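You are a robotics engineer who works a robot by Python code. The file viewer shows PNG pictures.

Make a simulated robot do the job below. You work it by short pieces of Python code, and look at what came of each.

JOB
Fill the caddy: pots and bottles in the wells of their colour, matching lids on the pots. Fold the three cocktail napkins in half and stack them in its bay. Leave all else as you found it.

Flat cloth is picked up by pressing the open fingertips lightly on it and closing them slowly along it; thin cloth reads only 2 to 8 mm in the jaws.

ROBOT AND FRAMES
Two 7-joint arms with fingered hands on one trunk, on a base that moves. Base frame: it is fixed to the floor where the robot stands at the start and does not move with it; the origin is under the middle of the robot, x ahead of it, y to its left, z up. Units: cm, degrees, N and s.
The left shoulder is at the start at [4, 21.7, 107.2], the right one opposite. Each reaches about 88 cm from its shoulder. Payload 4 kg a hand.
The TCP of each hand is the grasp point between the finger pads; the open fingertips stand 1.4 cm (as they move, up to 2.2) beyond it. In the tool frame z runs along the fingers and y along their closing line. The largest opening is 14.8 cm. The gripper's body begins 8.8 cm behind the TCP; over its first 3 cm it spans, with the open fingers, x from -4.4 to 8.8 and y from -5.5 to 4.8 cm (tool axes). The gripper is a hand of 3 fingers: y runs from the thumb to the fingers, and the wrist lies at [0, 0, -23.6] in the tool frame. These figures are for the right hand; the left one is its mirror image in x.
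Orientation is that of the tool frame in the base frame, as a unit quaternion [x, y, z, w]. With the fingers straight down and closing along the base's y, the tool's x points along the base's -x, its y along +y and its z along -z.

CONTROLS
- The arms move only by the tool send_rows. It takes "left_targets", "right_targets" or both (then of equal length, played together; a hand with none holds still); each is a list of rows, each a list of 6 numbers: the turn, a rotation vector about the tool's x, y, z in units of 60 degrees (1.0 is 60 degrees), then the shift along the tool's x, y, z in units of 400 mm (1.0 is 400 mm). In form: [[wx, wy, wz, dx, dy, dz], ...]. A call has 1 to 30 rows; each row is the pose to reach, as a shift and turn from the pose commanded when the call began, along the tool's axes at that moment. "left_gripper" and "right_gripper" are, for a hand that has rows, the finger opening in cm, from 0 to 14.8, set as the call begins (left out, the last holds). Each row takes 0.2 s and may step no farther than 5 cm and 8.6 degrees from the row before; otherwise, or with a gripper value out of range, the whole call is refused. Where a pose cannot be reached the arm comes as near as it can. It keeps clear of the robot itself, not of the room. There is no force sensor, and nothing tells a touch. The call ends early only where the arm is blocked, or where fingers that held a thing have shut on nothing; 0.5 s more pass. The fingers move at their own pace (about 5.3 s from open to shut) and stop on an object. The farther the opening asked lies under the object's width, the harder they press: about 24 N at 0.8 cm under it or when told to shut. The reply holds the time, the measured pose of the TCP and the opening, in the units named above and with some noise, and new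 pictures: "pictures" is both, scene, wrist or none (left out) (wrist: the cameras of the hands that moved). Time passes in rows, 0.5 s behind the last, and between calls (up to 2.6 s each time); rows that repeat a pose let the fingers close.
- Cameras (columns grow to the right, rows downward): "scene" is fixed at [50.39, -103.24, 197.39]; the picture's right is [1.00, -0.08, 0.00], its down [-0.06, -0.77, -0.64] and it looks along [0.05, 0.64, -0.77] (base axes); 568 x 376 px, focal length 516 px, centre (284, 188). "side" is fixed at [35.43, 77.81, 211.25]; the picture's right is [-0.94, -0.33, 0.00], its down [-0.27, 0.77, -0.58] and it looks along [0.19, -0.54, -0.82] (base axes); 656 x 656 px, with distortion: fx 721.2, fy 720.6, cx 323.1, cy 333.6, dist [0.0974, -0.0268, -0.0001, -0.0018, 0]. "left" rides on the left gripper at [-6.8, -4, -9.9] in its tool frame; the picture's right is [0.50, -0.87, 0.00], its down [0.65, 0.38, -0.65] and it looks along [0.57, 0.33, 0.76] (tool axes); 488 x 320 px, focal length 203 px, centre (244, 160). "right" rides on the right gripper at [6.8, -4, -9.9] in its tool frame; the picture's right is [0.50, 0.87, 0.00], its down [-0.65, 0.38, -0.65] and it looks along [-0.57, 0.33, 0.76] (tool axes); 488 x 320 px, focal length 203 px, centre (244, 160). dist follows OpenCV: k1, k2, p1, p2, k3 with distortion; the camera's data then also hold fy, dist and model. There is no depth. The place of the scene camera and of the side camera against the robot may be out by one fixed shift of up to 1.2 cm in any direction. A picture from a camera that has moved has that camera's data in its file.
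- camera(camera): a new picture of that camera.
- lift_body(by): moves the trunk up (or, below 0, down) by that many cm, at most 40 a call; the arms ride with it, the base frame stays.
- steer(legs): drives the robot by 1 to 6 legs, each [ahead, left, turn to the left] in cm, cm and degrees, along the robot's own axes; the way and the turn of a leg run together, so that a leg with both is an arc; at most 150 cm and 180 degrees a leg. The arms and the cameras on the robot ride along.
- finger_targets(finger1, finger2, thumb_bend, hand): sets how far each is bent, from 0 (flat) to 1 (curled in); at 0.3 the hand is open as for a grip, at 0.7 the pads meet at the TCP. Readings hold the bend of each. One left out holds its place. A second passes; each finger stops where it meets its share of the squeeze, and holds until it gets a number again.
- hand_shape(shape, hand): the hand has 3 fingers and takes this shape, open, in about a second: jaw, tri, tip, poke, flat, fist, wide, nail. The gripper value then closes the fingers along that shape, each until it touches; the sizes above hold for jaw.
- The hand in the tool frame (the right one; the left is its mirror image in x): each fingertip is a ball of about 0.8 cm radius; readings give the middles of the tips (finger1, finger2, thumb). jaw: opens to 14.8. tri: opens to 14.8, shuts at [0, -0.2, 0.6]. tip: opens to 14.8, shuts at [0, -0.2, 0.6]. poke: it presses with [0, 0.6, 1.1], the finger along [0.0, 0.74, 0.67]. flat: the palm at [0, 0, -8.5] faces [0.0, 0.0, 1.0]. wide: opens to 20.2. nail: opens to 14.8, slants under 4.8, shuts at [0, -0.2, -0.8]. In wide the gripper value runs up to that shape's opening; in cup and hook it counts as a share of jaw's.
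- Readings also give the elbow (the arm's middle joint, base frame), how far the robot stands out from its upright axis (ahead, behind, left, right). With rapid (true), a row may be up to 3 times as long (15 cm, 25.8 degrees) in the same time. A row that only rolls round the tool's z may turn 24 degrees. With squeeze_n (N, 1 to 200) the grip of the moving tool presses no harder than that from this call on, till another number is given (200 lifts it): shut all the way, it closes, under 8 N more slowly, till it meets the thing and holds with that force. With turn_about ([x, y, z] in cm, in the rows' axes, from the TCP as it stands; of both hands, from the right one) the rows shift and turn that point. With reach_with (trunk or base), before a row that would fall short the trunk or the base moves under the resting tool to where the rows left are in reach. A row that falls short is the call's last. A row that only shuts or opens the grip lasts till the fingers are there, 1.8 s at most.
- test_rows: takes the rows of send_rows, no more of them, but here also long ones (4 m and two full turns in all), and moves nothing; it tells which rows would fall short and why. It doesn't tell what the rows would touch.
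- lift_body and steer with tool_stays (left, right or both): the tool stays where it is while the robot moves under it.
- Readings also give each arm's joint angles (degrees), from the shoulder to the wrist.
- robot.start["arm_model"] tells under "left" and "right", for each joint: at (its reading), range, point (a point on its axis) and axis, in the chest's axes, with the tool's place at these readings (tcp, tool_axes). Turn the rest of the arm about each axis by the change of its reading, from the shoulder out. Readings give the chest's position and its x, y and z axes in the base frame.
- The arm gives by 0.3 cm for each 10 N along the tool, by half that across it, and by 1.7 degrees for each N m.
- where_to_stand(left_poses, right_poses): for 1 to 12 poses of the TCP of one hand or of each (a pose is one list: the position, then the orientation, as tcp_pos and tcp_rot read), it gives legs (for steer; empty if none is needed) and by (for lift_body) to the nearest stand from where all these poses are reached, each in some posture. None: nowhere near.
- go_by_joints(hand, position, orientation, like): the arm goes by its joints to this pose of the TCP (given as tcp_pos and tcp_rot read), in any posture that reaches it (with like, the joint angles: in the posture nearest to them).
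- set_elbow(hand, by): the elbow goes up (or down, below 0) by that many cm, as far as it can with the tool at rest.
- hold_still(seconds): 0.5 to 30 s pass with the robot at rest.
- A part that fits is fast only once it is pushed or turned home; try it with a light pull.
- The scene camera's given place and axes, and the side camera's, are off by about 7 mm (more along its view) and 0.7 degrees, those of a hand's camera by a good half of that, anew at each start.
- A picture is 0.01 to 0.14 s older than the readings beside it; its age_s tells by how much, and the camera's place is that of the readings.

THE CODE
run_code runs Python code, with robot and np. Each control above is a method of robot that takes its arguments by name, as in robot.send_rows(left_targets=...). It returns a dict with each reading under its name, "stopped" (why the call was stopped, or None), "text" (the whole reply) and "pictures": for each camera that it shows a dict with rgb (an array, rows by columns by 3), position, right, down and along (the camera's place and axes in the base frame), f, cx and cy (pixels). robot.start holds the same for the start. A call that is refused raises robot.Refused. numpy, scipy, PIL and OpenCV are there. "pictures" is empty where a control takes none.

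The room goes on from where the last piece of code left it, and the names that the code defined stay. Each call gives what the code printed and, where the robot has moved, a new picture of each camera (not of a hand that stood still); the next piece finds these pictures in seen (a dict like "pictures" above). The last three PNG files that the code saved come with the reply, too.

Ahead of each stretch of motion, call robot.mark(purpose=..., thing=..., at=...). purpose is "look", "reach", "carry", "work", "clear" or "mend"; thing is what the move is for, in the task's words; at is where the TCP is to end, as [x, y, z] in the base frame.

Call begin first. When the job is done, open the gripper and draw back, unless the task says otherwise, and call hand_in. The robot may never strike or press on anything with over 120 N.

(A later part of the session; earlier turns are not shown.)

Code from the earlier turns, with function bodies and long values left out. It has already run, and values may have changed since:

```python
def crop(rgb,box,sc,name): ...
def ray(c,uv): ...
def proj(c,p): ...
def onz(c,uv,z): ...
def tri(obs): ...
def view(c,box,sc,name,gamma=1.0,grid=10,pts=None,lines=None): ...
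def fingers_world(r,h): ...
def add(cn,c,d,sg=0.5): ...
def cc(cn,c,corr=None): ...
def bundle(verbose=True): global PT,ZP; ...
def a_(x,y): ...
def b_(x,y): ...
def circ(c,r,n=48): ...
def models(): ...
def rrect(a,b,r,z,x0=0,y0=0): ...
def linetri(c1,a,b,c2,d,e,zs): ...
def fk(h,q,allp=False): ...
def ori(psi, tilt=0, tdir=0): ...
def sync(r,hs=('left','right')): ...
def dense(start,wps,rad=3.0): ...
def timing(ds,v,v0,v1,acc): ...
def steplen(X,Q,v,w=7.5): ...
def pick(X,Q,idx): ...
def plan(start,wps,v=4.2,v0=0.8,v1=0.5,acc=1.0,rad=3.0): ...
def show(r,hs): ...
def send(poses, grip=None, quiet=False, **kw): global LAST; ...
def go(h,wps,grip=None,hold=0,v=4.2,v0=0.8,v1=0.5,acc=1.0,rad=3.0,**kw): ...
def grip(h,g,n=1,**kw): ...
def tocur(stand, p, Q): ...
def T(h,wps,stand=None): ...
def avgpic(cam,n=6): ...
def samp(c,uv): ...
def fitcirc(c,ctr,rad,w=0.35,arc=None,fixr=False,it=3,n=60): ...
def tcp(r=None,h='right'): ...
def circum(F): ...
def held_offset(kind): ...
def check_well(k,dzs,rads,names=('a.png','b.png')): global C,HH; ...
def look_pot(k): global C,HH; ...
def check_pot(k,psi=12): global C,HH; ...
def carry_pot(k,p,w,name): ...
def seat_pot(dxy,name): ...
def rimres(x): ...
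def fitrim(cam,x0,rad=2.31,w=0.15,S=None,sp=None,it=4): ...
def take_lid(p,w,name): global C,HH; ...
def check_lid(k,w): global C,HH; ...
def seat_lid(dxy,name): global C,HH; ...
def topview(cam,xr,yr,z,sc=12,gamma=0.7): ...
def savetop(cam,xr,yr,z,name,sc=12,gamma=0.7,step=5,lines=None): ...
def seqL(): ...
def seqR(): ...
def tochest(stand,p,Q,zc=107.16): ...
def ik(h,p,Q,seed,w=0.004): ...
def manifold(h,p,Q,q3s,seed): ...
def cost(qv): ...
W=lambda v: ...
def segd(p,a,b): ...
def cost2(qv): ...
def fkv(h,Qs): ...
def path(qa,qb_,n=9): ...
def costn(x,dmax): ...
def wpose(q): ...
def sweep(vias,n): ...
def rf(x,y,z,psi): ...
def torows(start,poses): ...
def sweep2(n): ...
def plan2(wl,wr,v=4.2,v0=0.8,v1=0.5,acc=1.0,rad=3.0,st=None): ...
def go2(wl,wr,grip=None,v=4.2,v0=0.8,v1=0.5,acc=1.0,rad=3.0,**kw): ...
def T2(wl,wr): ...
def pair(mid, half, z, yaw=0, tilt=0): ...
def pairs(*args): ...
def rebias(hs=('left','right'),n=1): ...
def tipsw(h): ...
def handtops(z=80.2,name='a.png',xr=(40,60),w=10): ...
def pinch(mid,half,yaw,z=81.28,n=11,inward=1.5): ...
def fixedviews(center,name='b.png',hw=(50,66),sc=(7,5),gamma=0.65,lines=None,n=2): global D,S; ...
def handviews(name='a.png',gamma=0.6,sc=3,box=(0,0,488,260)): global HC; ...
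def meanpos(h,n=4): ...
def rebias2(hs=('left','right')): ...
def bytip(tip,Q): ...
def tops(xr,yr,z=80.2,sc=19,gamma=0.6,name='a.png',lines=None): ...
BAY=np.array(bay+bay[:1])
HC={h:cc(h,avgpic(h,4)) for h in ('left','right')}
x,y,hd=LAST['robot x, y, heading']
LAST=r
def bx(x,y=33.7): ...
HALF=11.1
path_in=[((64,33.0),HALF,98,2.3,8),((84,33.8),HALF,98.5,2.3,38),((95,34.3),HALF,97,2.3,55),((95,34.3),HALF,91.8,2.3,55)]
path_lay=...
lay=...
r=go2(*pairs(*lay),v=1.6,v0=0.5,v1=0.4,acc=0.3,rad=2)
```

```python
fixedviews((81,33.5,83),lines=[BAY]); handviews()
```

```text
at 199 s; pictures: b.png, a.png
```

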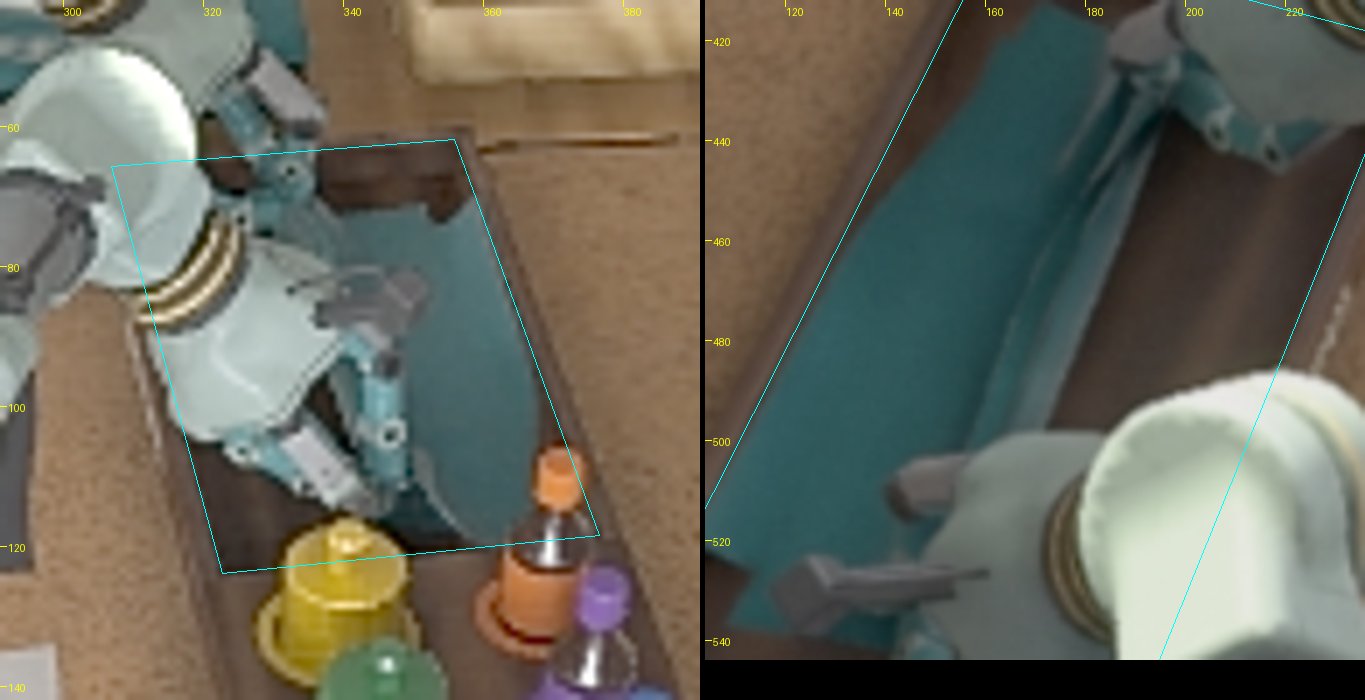

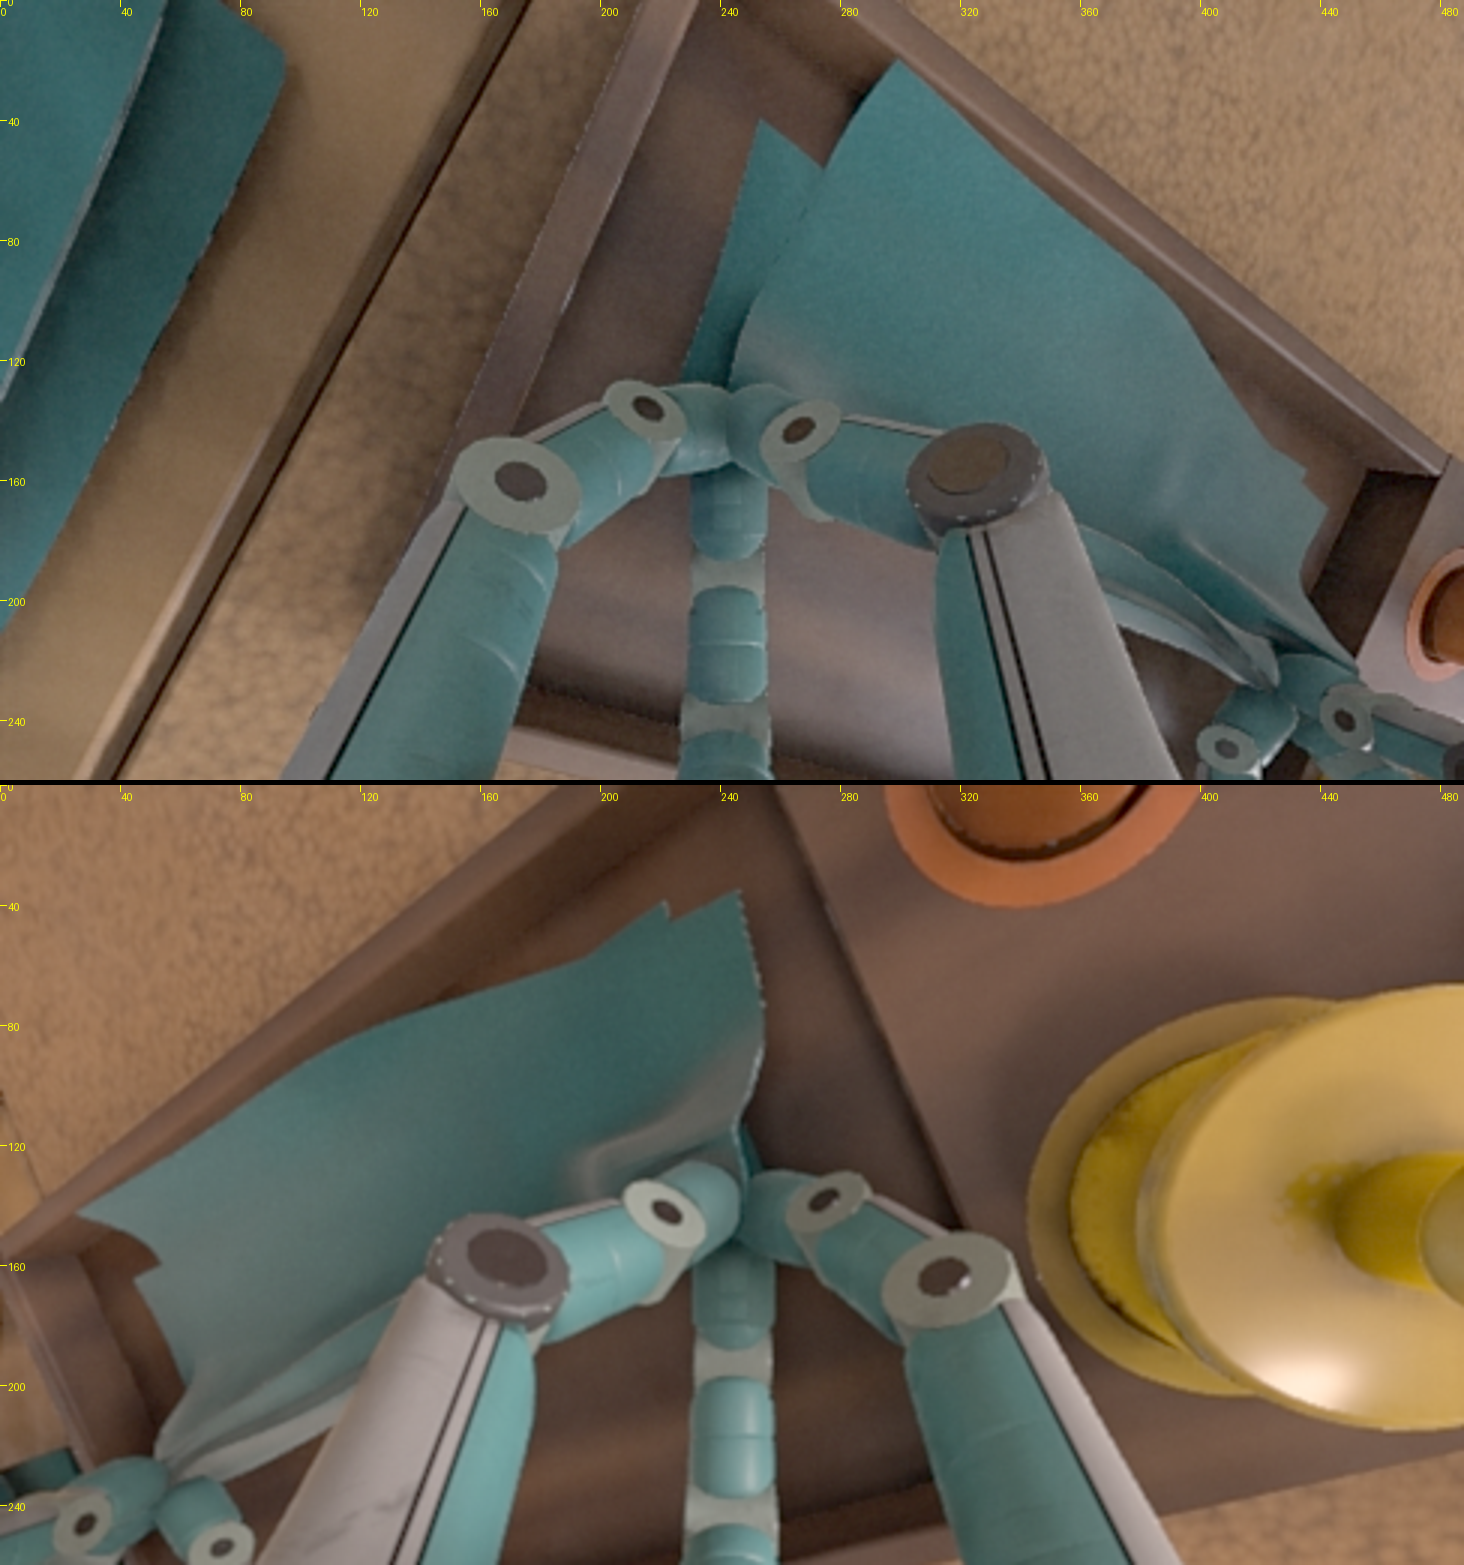

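```python
wl,wr=pairs(((76.5,33.6),HALF,84.3,2.3,25))
print(wl[0][0],wr[0][0])
robot.mark(purpose='carry',thing='teal napkin',at=[76.5,33.6,84.3])
r=go2(wl,wr,v=1.2,v0=0.6,v1=0.4)
fixedviews((81,33.5,83),lines=[BAY]); handviews()
```

```text
[76.05 44.69 84.3 ] [76.95 22.51 84.3 ]
t=200.4 left tcp [76.06 44.79 84.29] err [ 0.01  0.1  -0.01] 0.3deg open 0.54 bend [0.71, 0.69, 0.68] q [92.8, 28.4, -96.5, 87.2, -135.5, 86.9, 10.0] stop=None
t=200.4 right tcp [77.   22.48 84.34] err [ 0.05 -0.03  0.04] 0.2deg open 0.0 bend [0.7, 0.7, 0.7] q [93.7, 19.0, -98.2, 80.7, -132.9, 85.0, 9.5] stop=None
at 200 s; pictures: scene, right, left, side, b.png, a.png
```

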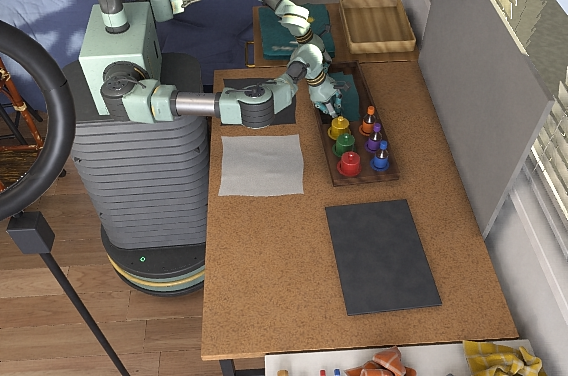

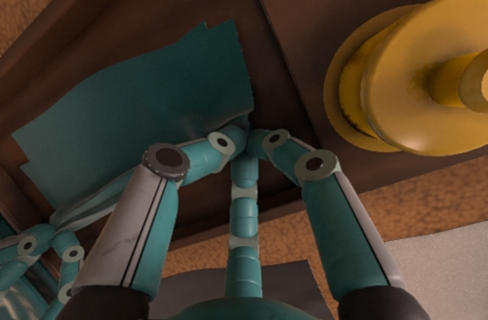

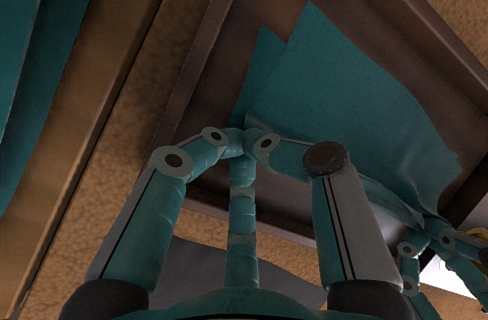

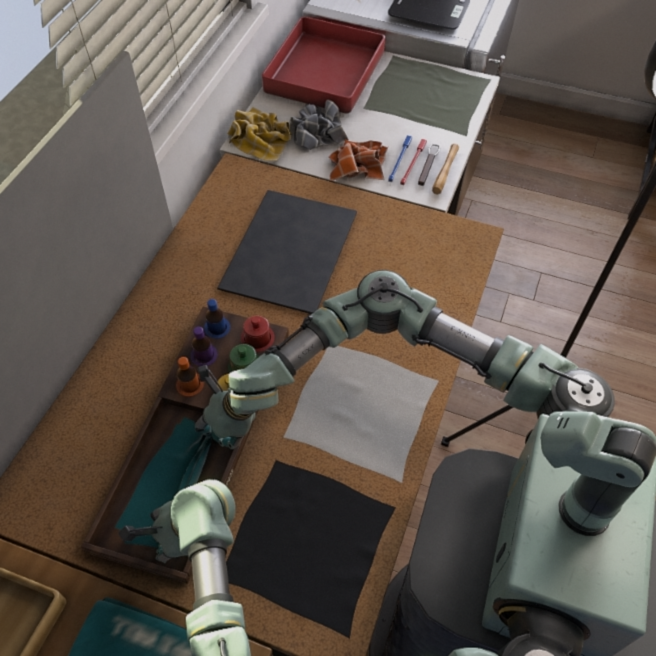

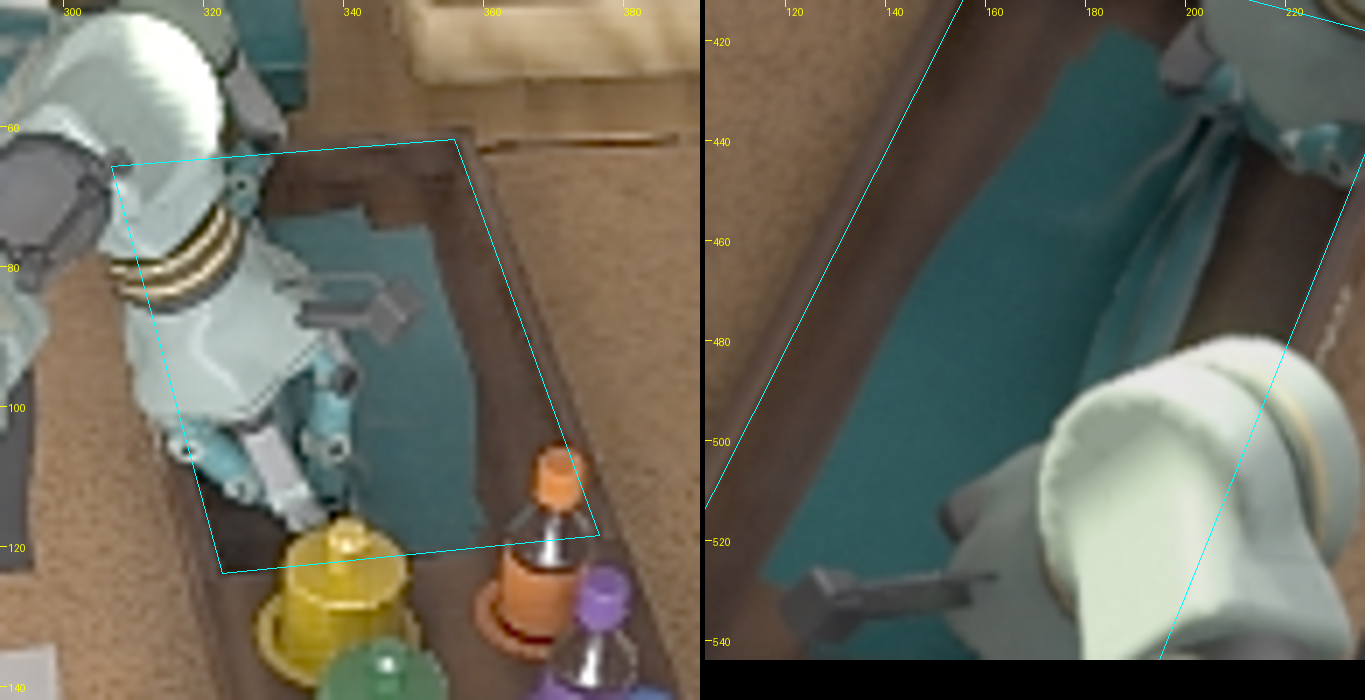

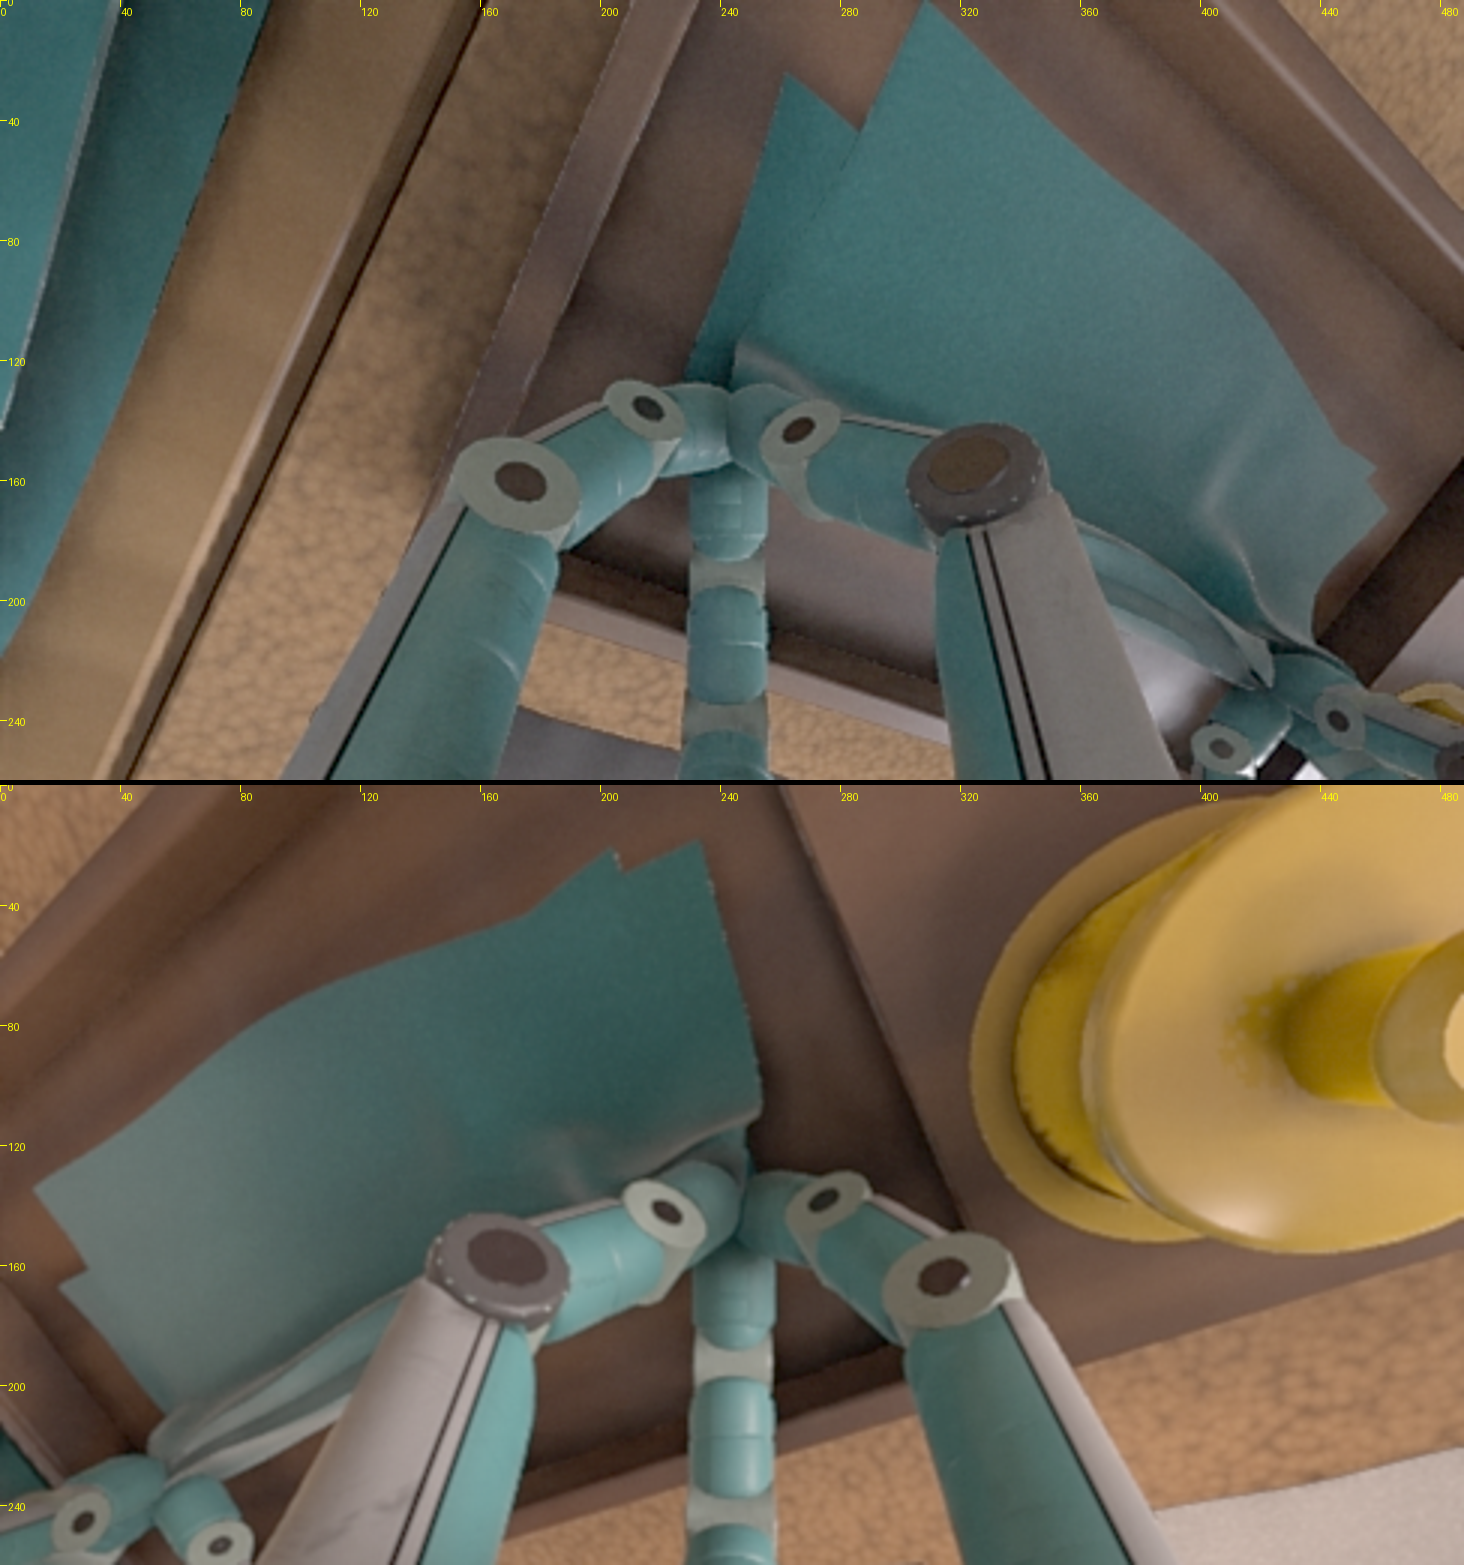

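```python
robot.mark(purpose='clear',thing='teal napkin',at=[76.0,33.9,90])
a,b=pair((76.5,33.6),HALF,84.3,2.3,25)
r=send({'left':[a]*4,'right':[b]*4},{'left':3.0,'right':3.0})
handviews()
print(tipsw('left'),tipsw('right'))
```

```text
t=202.2 left tcp [76.06 44.8  84.28] err [ 0.01  0.11 -0.02] 0.2deg open 2.94 bend [0.62, 0.62, 0.62] q [92.8, 28.4, -96.5, 87.2, -135.5, 86.8, 9.9] stop=None
t=202.2 right tcp [76.99 22.47 84.34] err [ 0.04 -0.04  0.04] 0.3deg open 2.97 bend [0.63, 0.63, 0.62] q [93.7, 19.0, -98.2, 80.6, -132.9, 85.0, 9.5] stop=None
[[76.15 47.16 83.69]
 [74.47 43.58 82.87]
 [78.29 43.62 84.67]] [[77.32 20.39 83.85]
 [75.48 23.45 83.13]
 [78.88 23.66 84.73]]
at 202 s; pictures: scene, right, left, side, a.png
```

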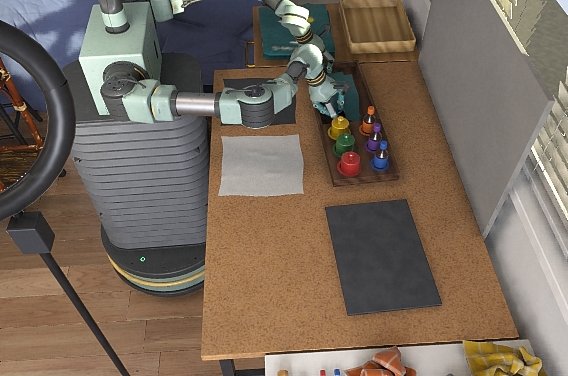

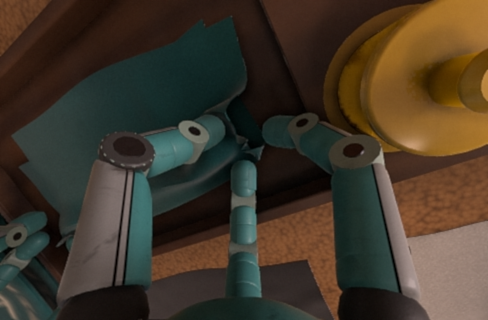

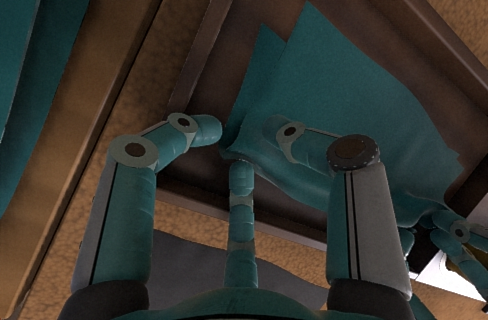

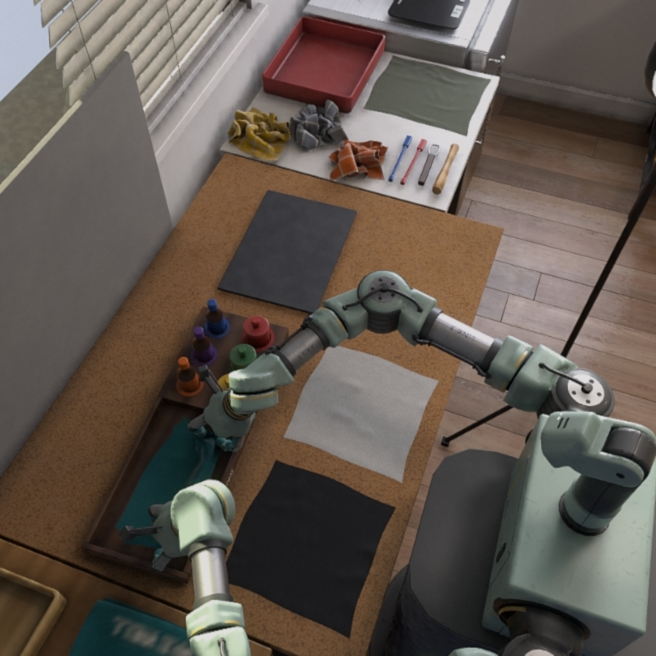

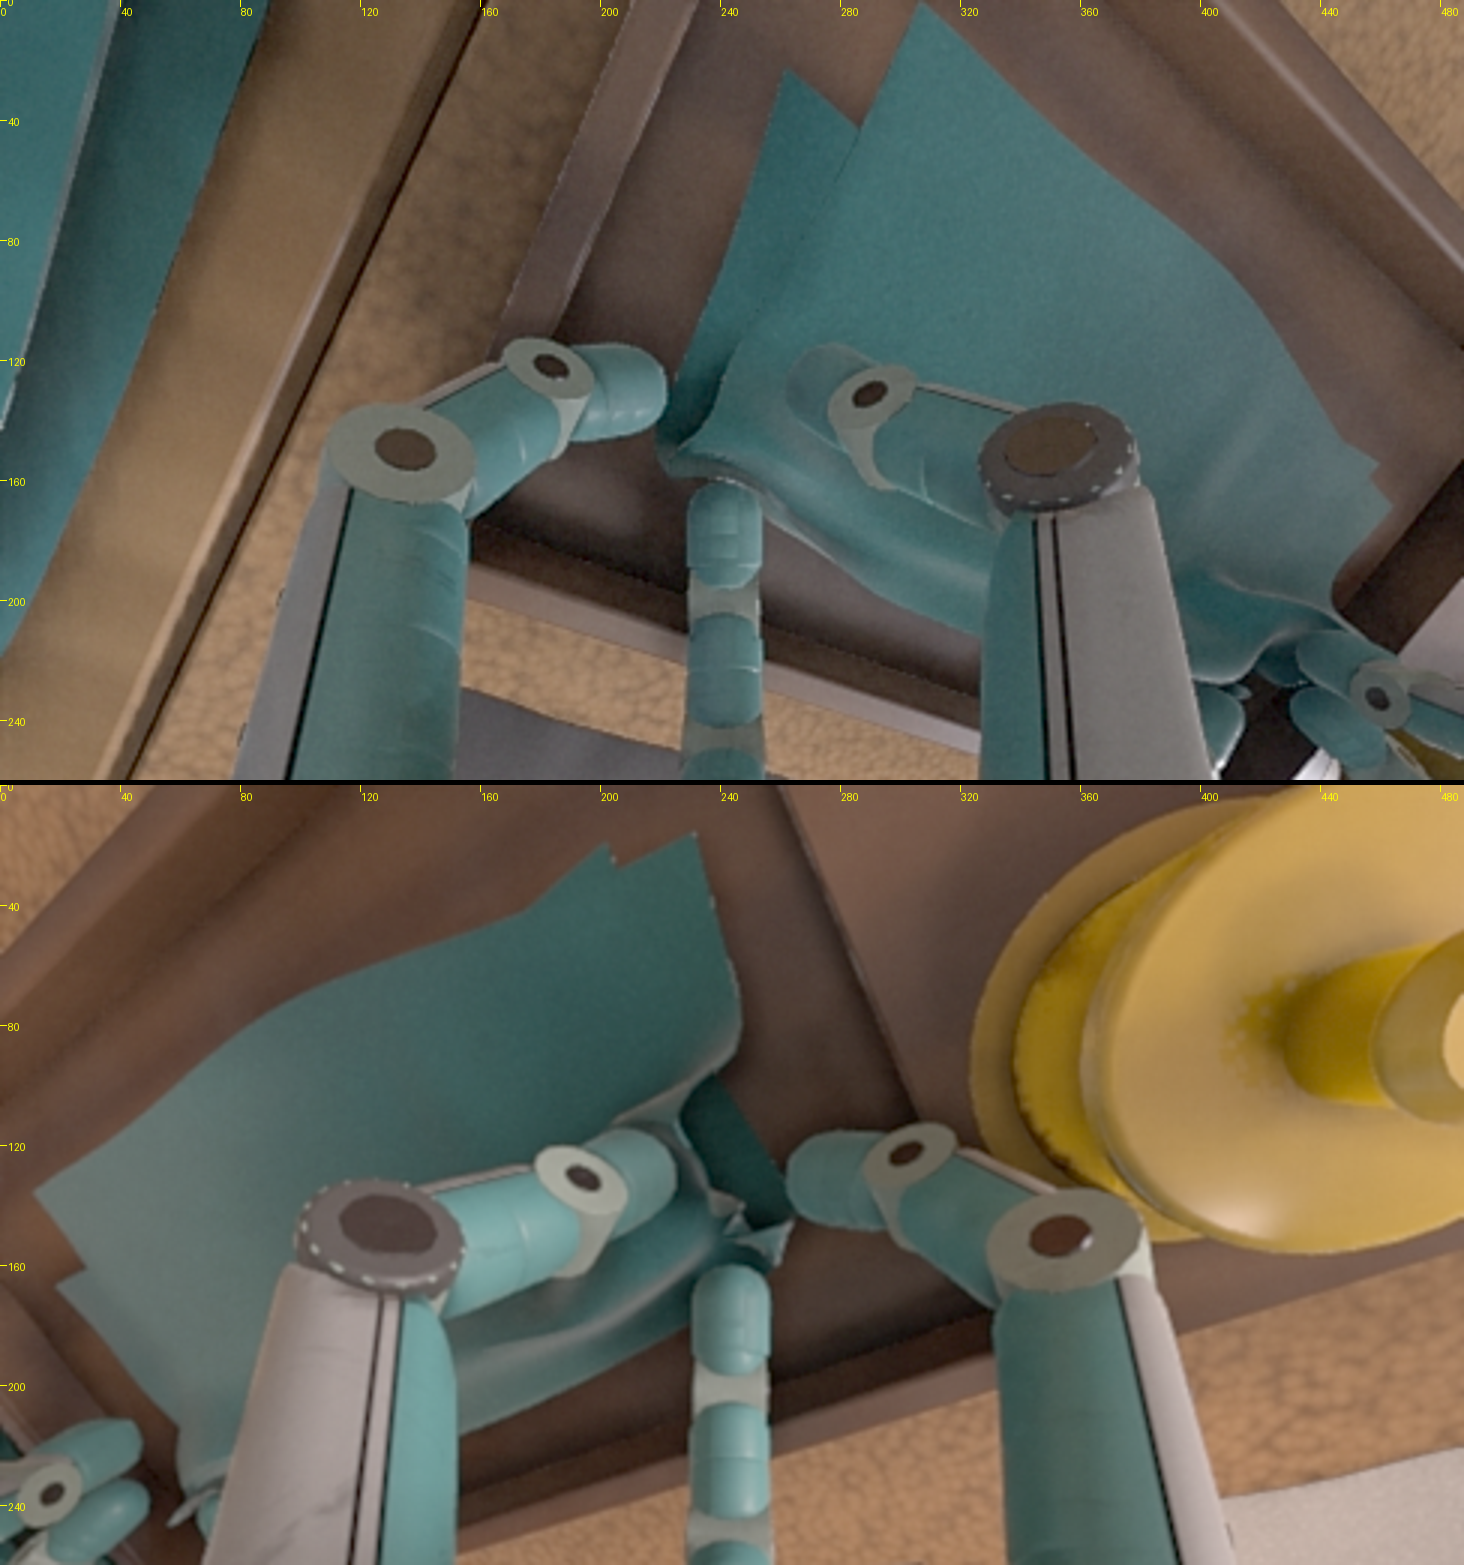

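```python
wl,wr=pairs(((76.0,33.9),HALF,87.0,2.3,23),((72.5,34.0),11.5,94.0,2.0,18))
robot.mark(purpose='clear',thing='teal napkin',at=[72.5,34.0,94])
r=go2(wl,wr,v=2.5,v0=0.6,v1=1.0)
fixedviews((81,33.5,83),lines=[BAY]); handviews()
```

```text
t=204.3 left tcp [72.05 45.62 94.05] err [-0.05  0.13  0.05] 0.2deg open 2.94 bend [0.62, 0.62, 0.62] q [104.7, 30.0, -95.7, 88.7, -123.9, 99.8, 0.3] stop=None
t=204.3 right tcp [72.91 22.58 94.02] err [0.01 0.07 0.02] 0.5deg open 3.0 bend [0.62, 0.62, 0.62] q [104.9, 19.6, -96.5, 82.5, -121.8, 97.4, 1.8] stop=None
at 204 s; pictures: scene, right, left, side, b.png, a.png
```

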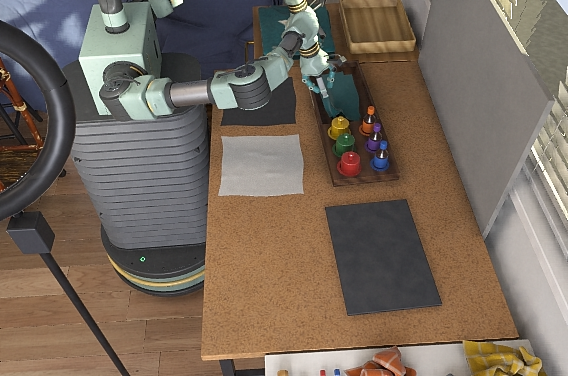

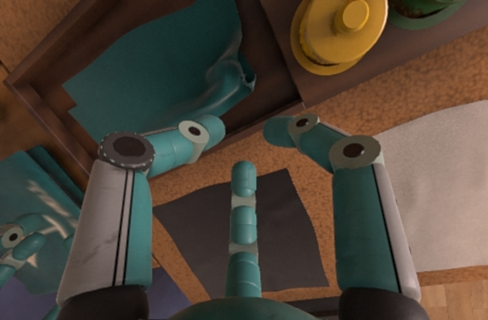

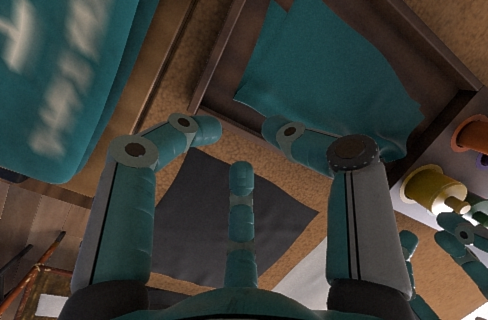

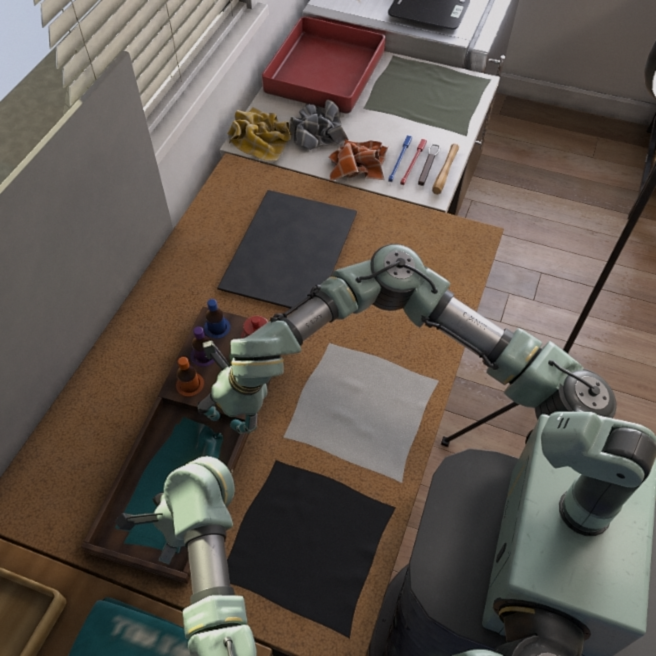

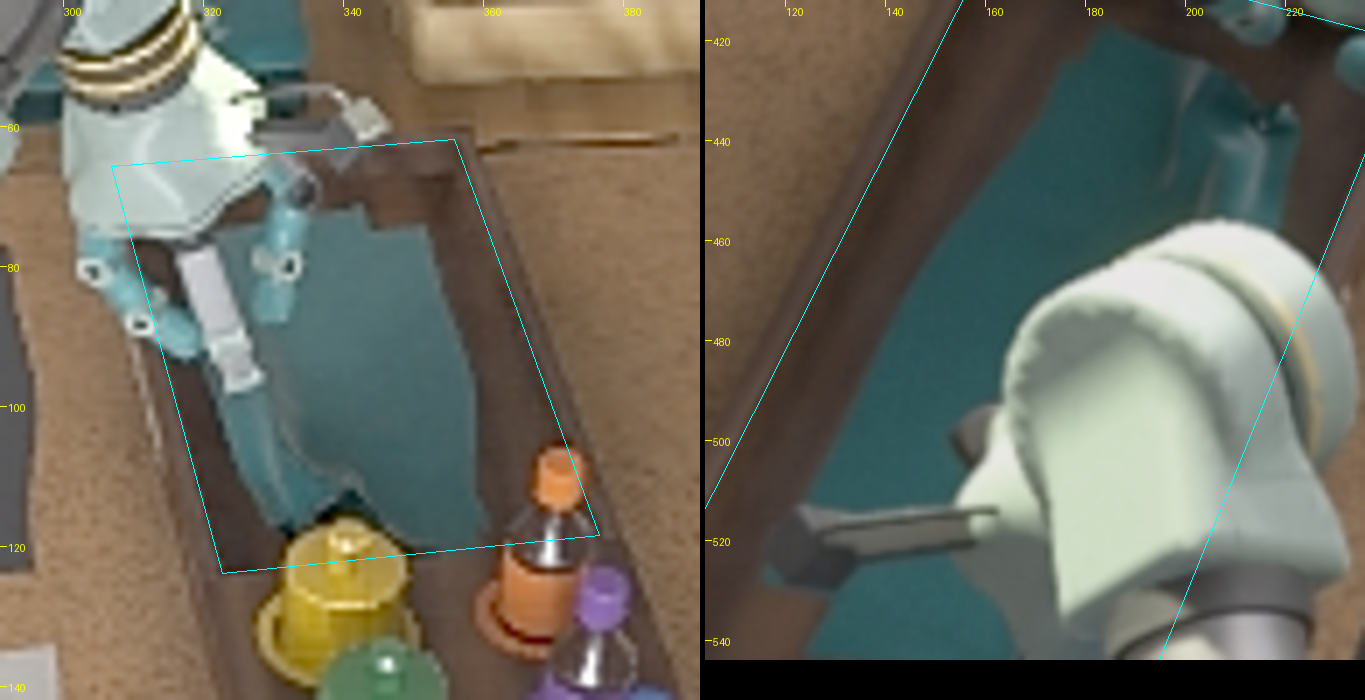

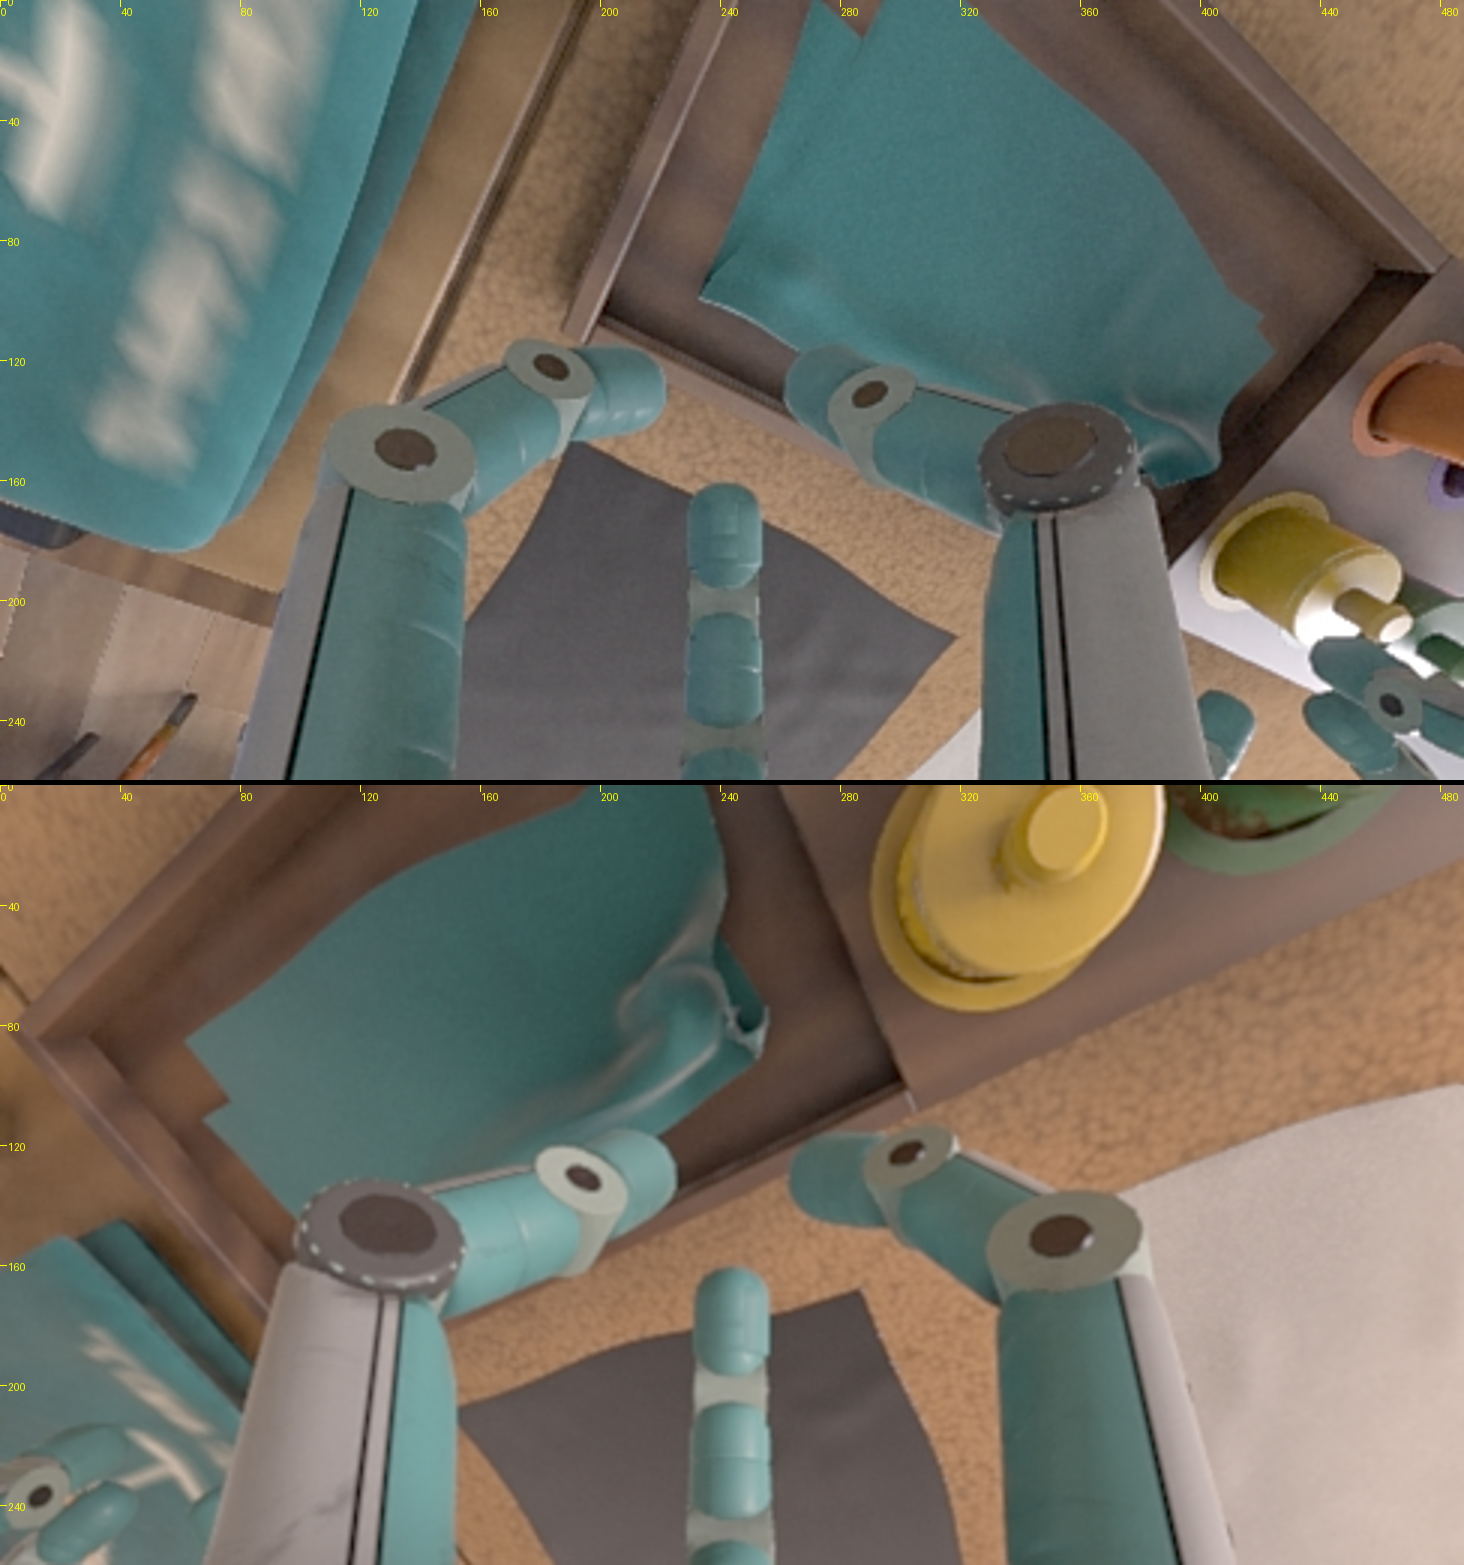

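```python
tops((69,92),(16,51),z=81.4,sc=22,lines=[BAY])
```

```text
at 204 s; pictures: a.png
```

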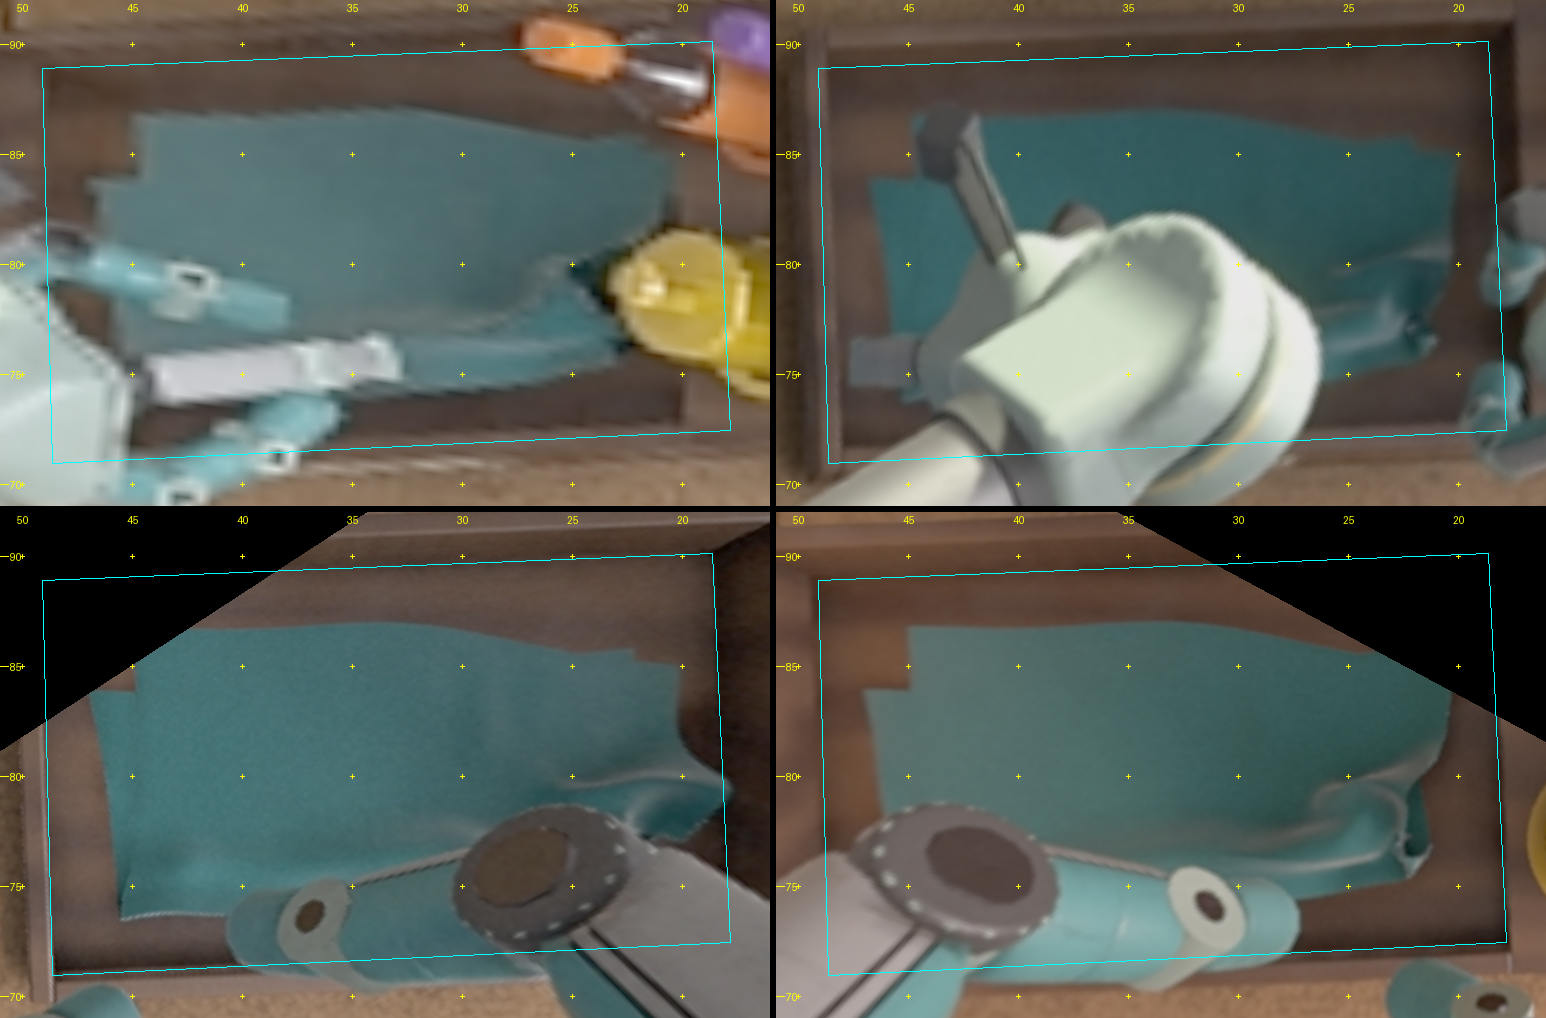

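```python
print({k:v for k,v in LAST.items() if k not in('pictures','text')})
view(HC['left'],(200,0,460,170),6,'a.png',0.6,grid=10)
view(HC['right'],(40,0,320,190),6,'b.png',0.6,grid=10)
# finger joints in the tool frame
def jt(uv,side=0.9):
    o=np.array([6.8,-4,-9.9]); rt=np.array([0.5,0.866,0]); dn=np.array([-0.65,0.38,-0.65]); al=np.array([-0.57,0.33,0.76])
    d=al+rt*(uv[0]-244)/203+dn*(uv[1]-160)/203
    n=np.array([0.5,-0.866,0]); t=(side-o@n)/(d@n); p=o+t*d
    return np.round([p@np.array([0.866,0.5,0]),p[2]],2)
print([jt(u) for u in [(274,137),(315,164),(302,122),(353,151)]])
```

```text
{'stopped': None, 'time': 204.3, 'left_tcp_pos': [72.05, 45.62, 94.05], 'left_tcp_rot': [-0.51, 0.846, -0.077, 0.137], 'left_opening': 2.94, 'left_shape': 'jaw', 'left_bend': [0.62, 0.62, 0.62], 'left_fingertips': [[-2.0, 1.24, 0.61], [2.04, 1.23, 0.59], [0.03, -2.49, 0.57]], 'left_joint angles': [104.7, 30.0, -95.7, 88.7, -123.9, 99.8, 0.3], 'left_elbow': [47.0, 67.3, 115.2], 'right_tcp_pos': [72.91, 22.58, 94.02], 'right_tcp_rot': [0.864, -0.477, 0.136, -0.084], 'right_opening': 3.0, 'right_shape': 'jaw', 'right_bend': [0.62, 0.62, 0.62], 'right_fingertips': [[1.83, 1.11, 0.52], [-1.81, 1.06, 0.58], [-0.01, -2.32, 0.63]], 'right_joint angles': [104.9, 19.6, -96.5, 82.5, -121.8, 97.4, 1.8], 'right_elbow': [49.4, -1.1, 115.8], "left joints allow a turn about the tool's z of": [180.0, -190.0], "right joints allow a turn about the tool's z of": [190.0, -180.0], 'trunk travel left (down, up)': [-24.2, 26.3], 'robot x, y, heading': [11.22, 29.75, 0.4], 'stands out': [68.0, 28.0, 44.0, 38.0], 'chest position': [11.59, 29.92, 106.97], 'chest axes': [[1.0, 0.0032, -0.0053], [-0.0032, 1.0, -0.0004], [0.0053, 0.0004, 1.0]]}
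[array([ 2.23, -1.19]), array([ 3.63, -4.03]), array([ 3.77, -1.01]), array([ 5.01, -4.09])]
at 204 s; pictures: a.png, b.png
```

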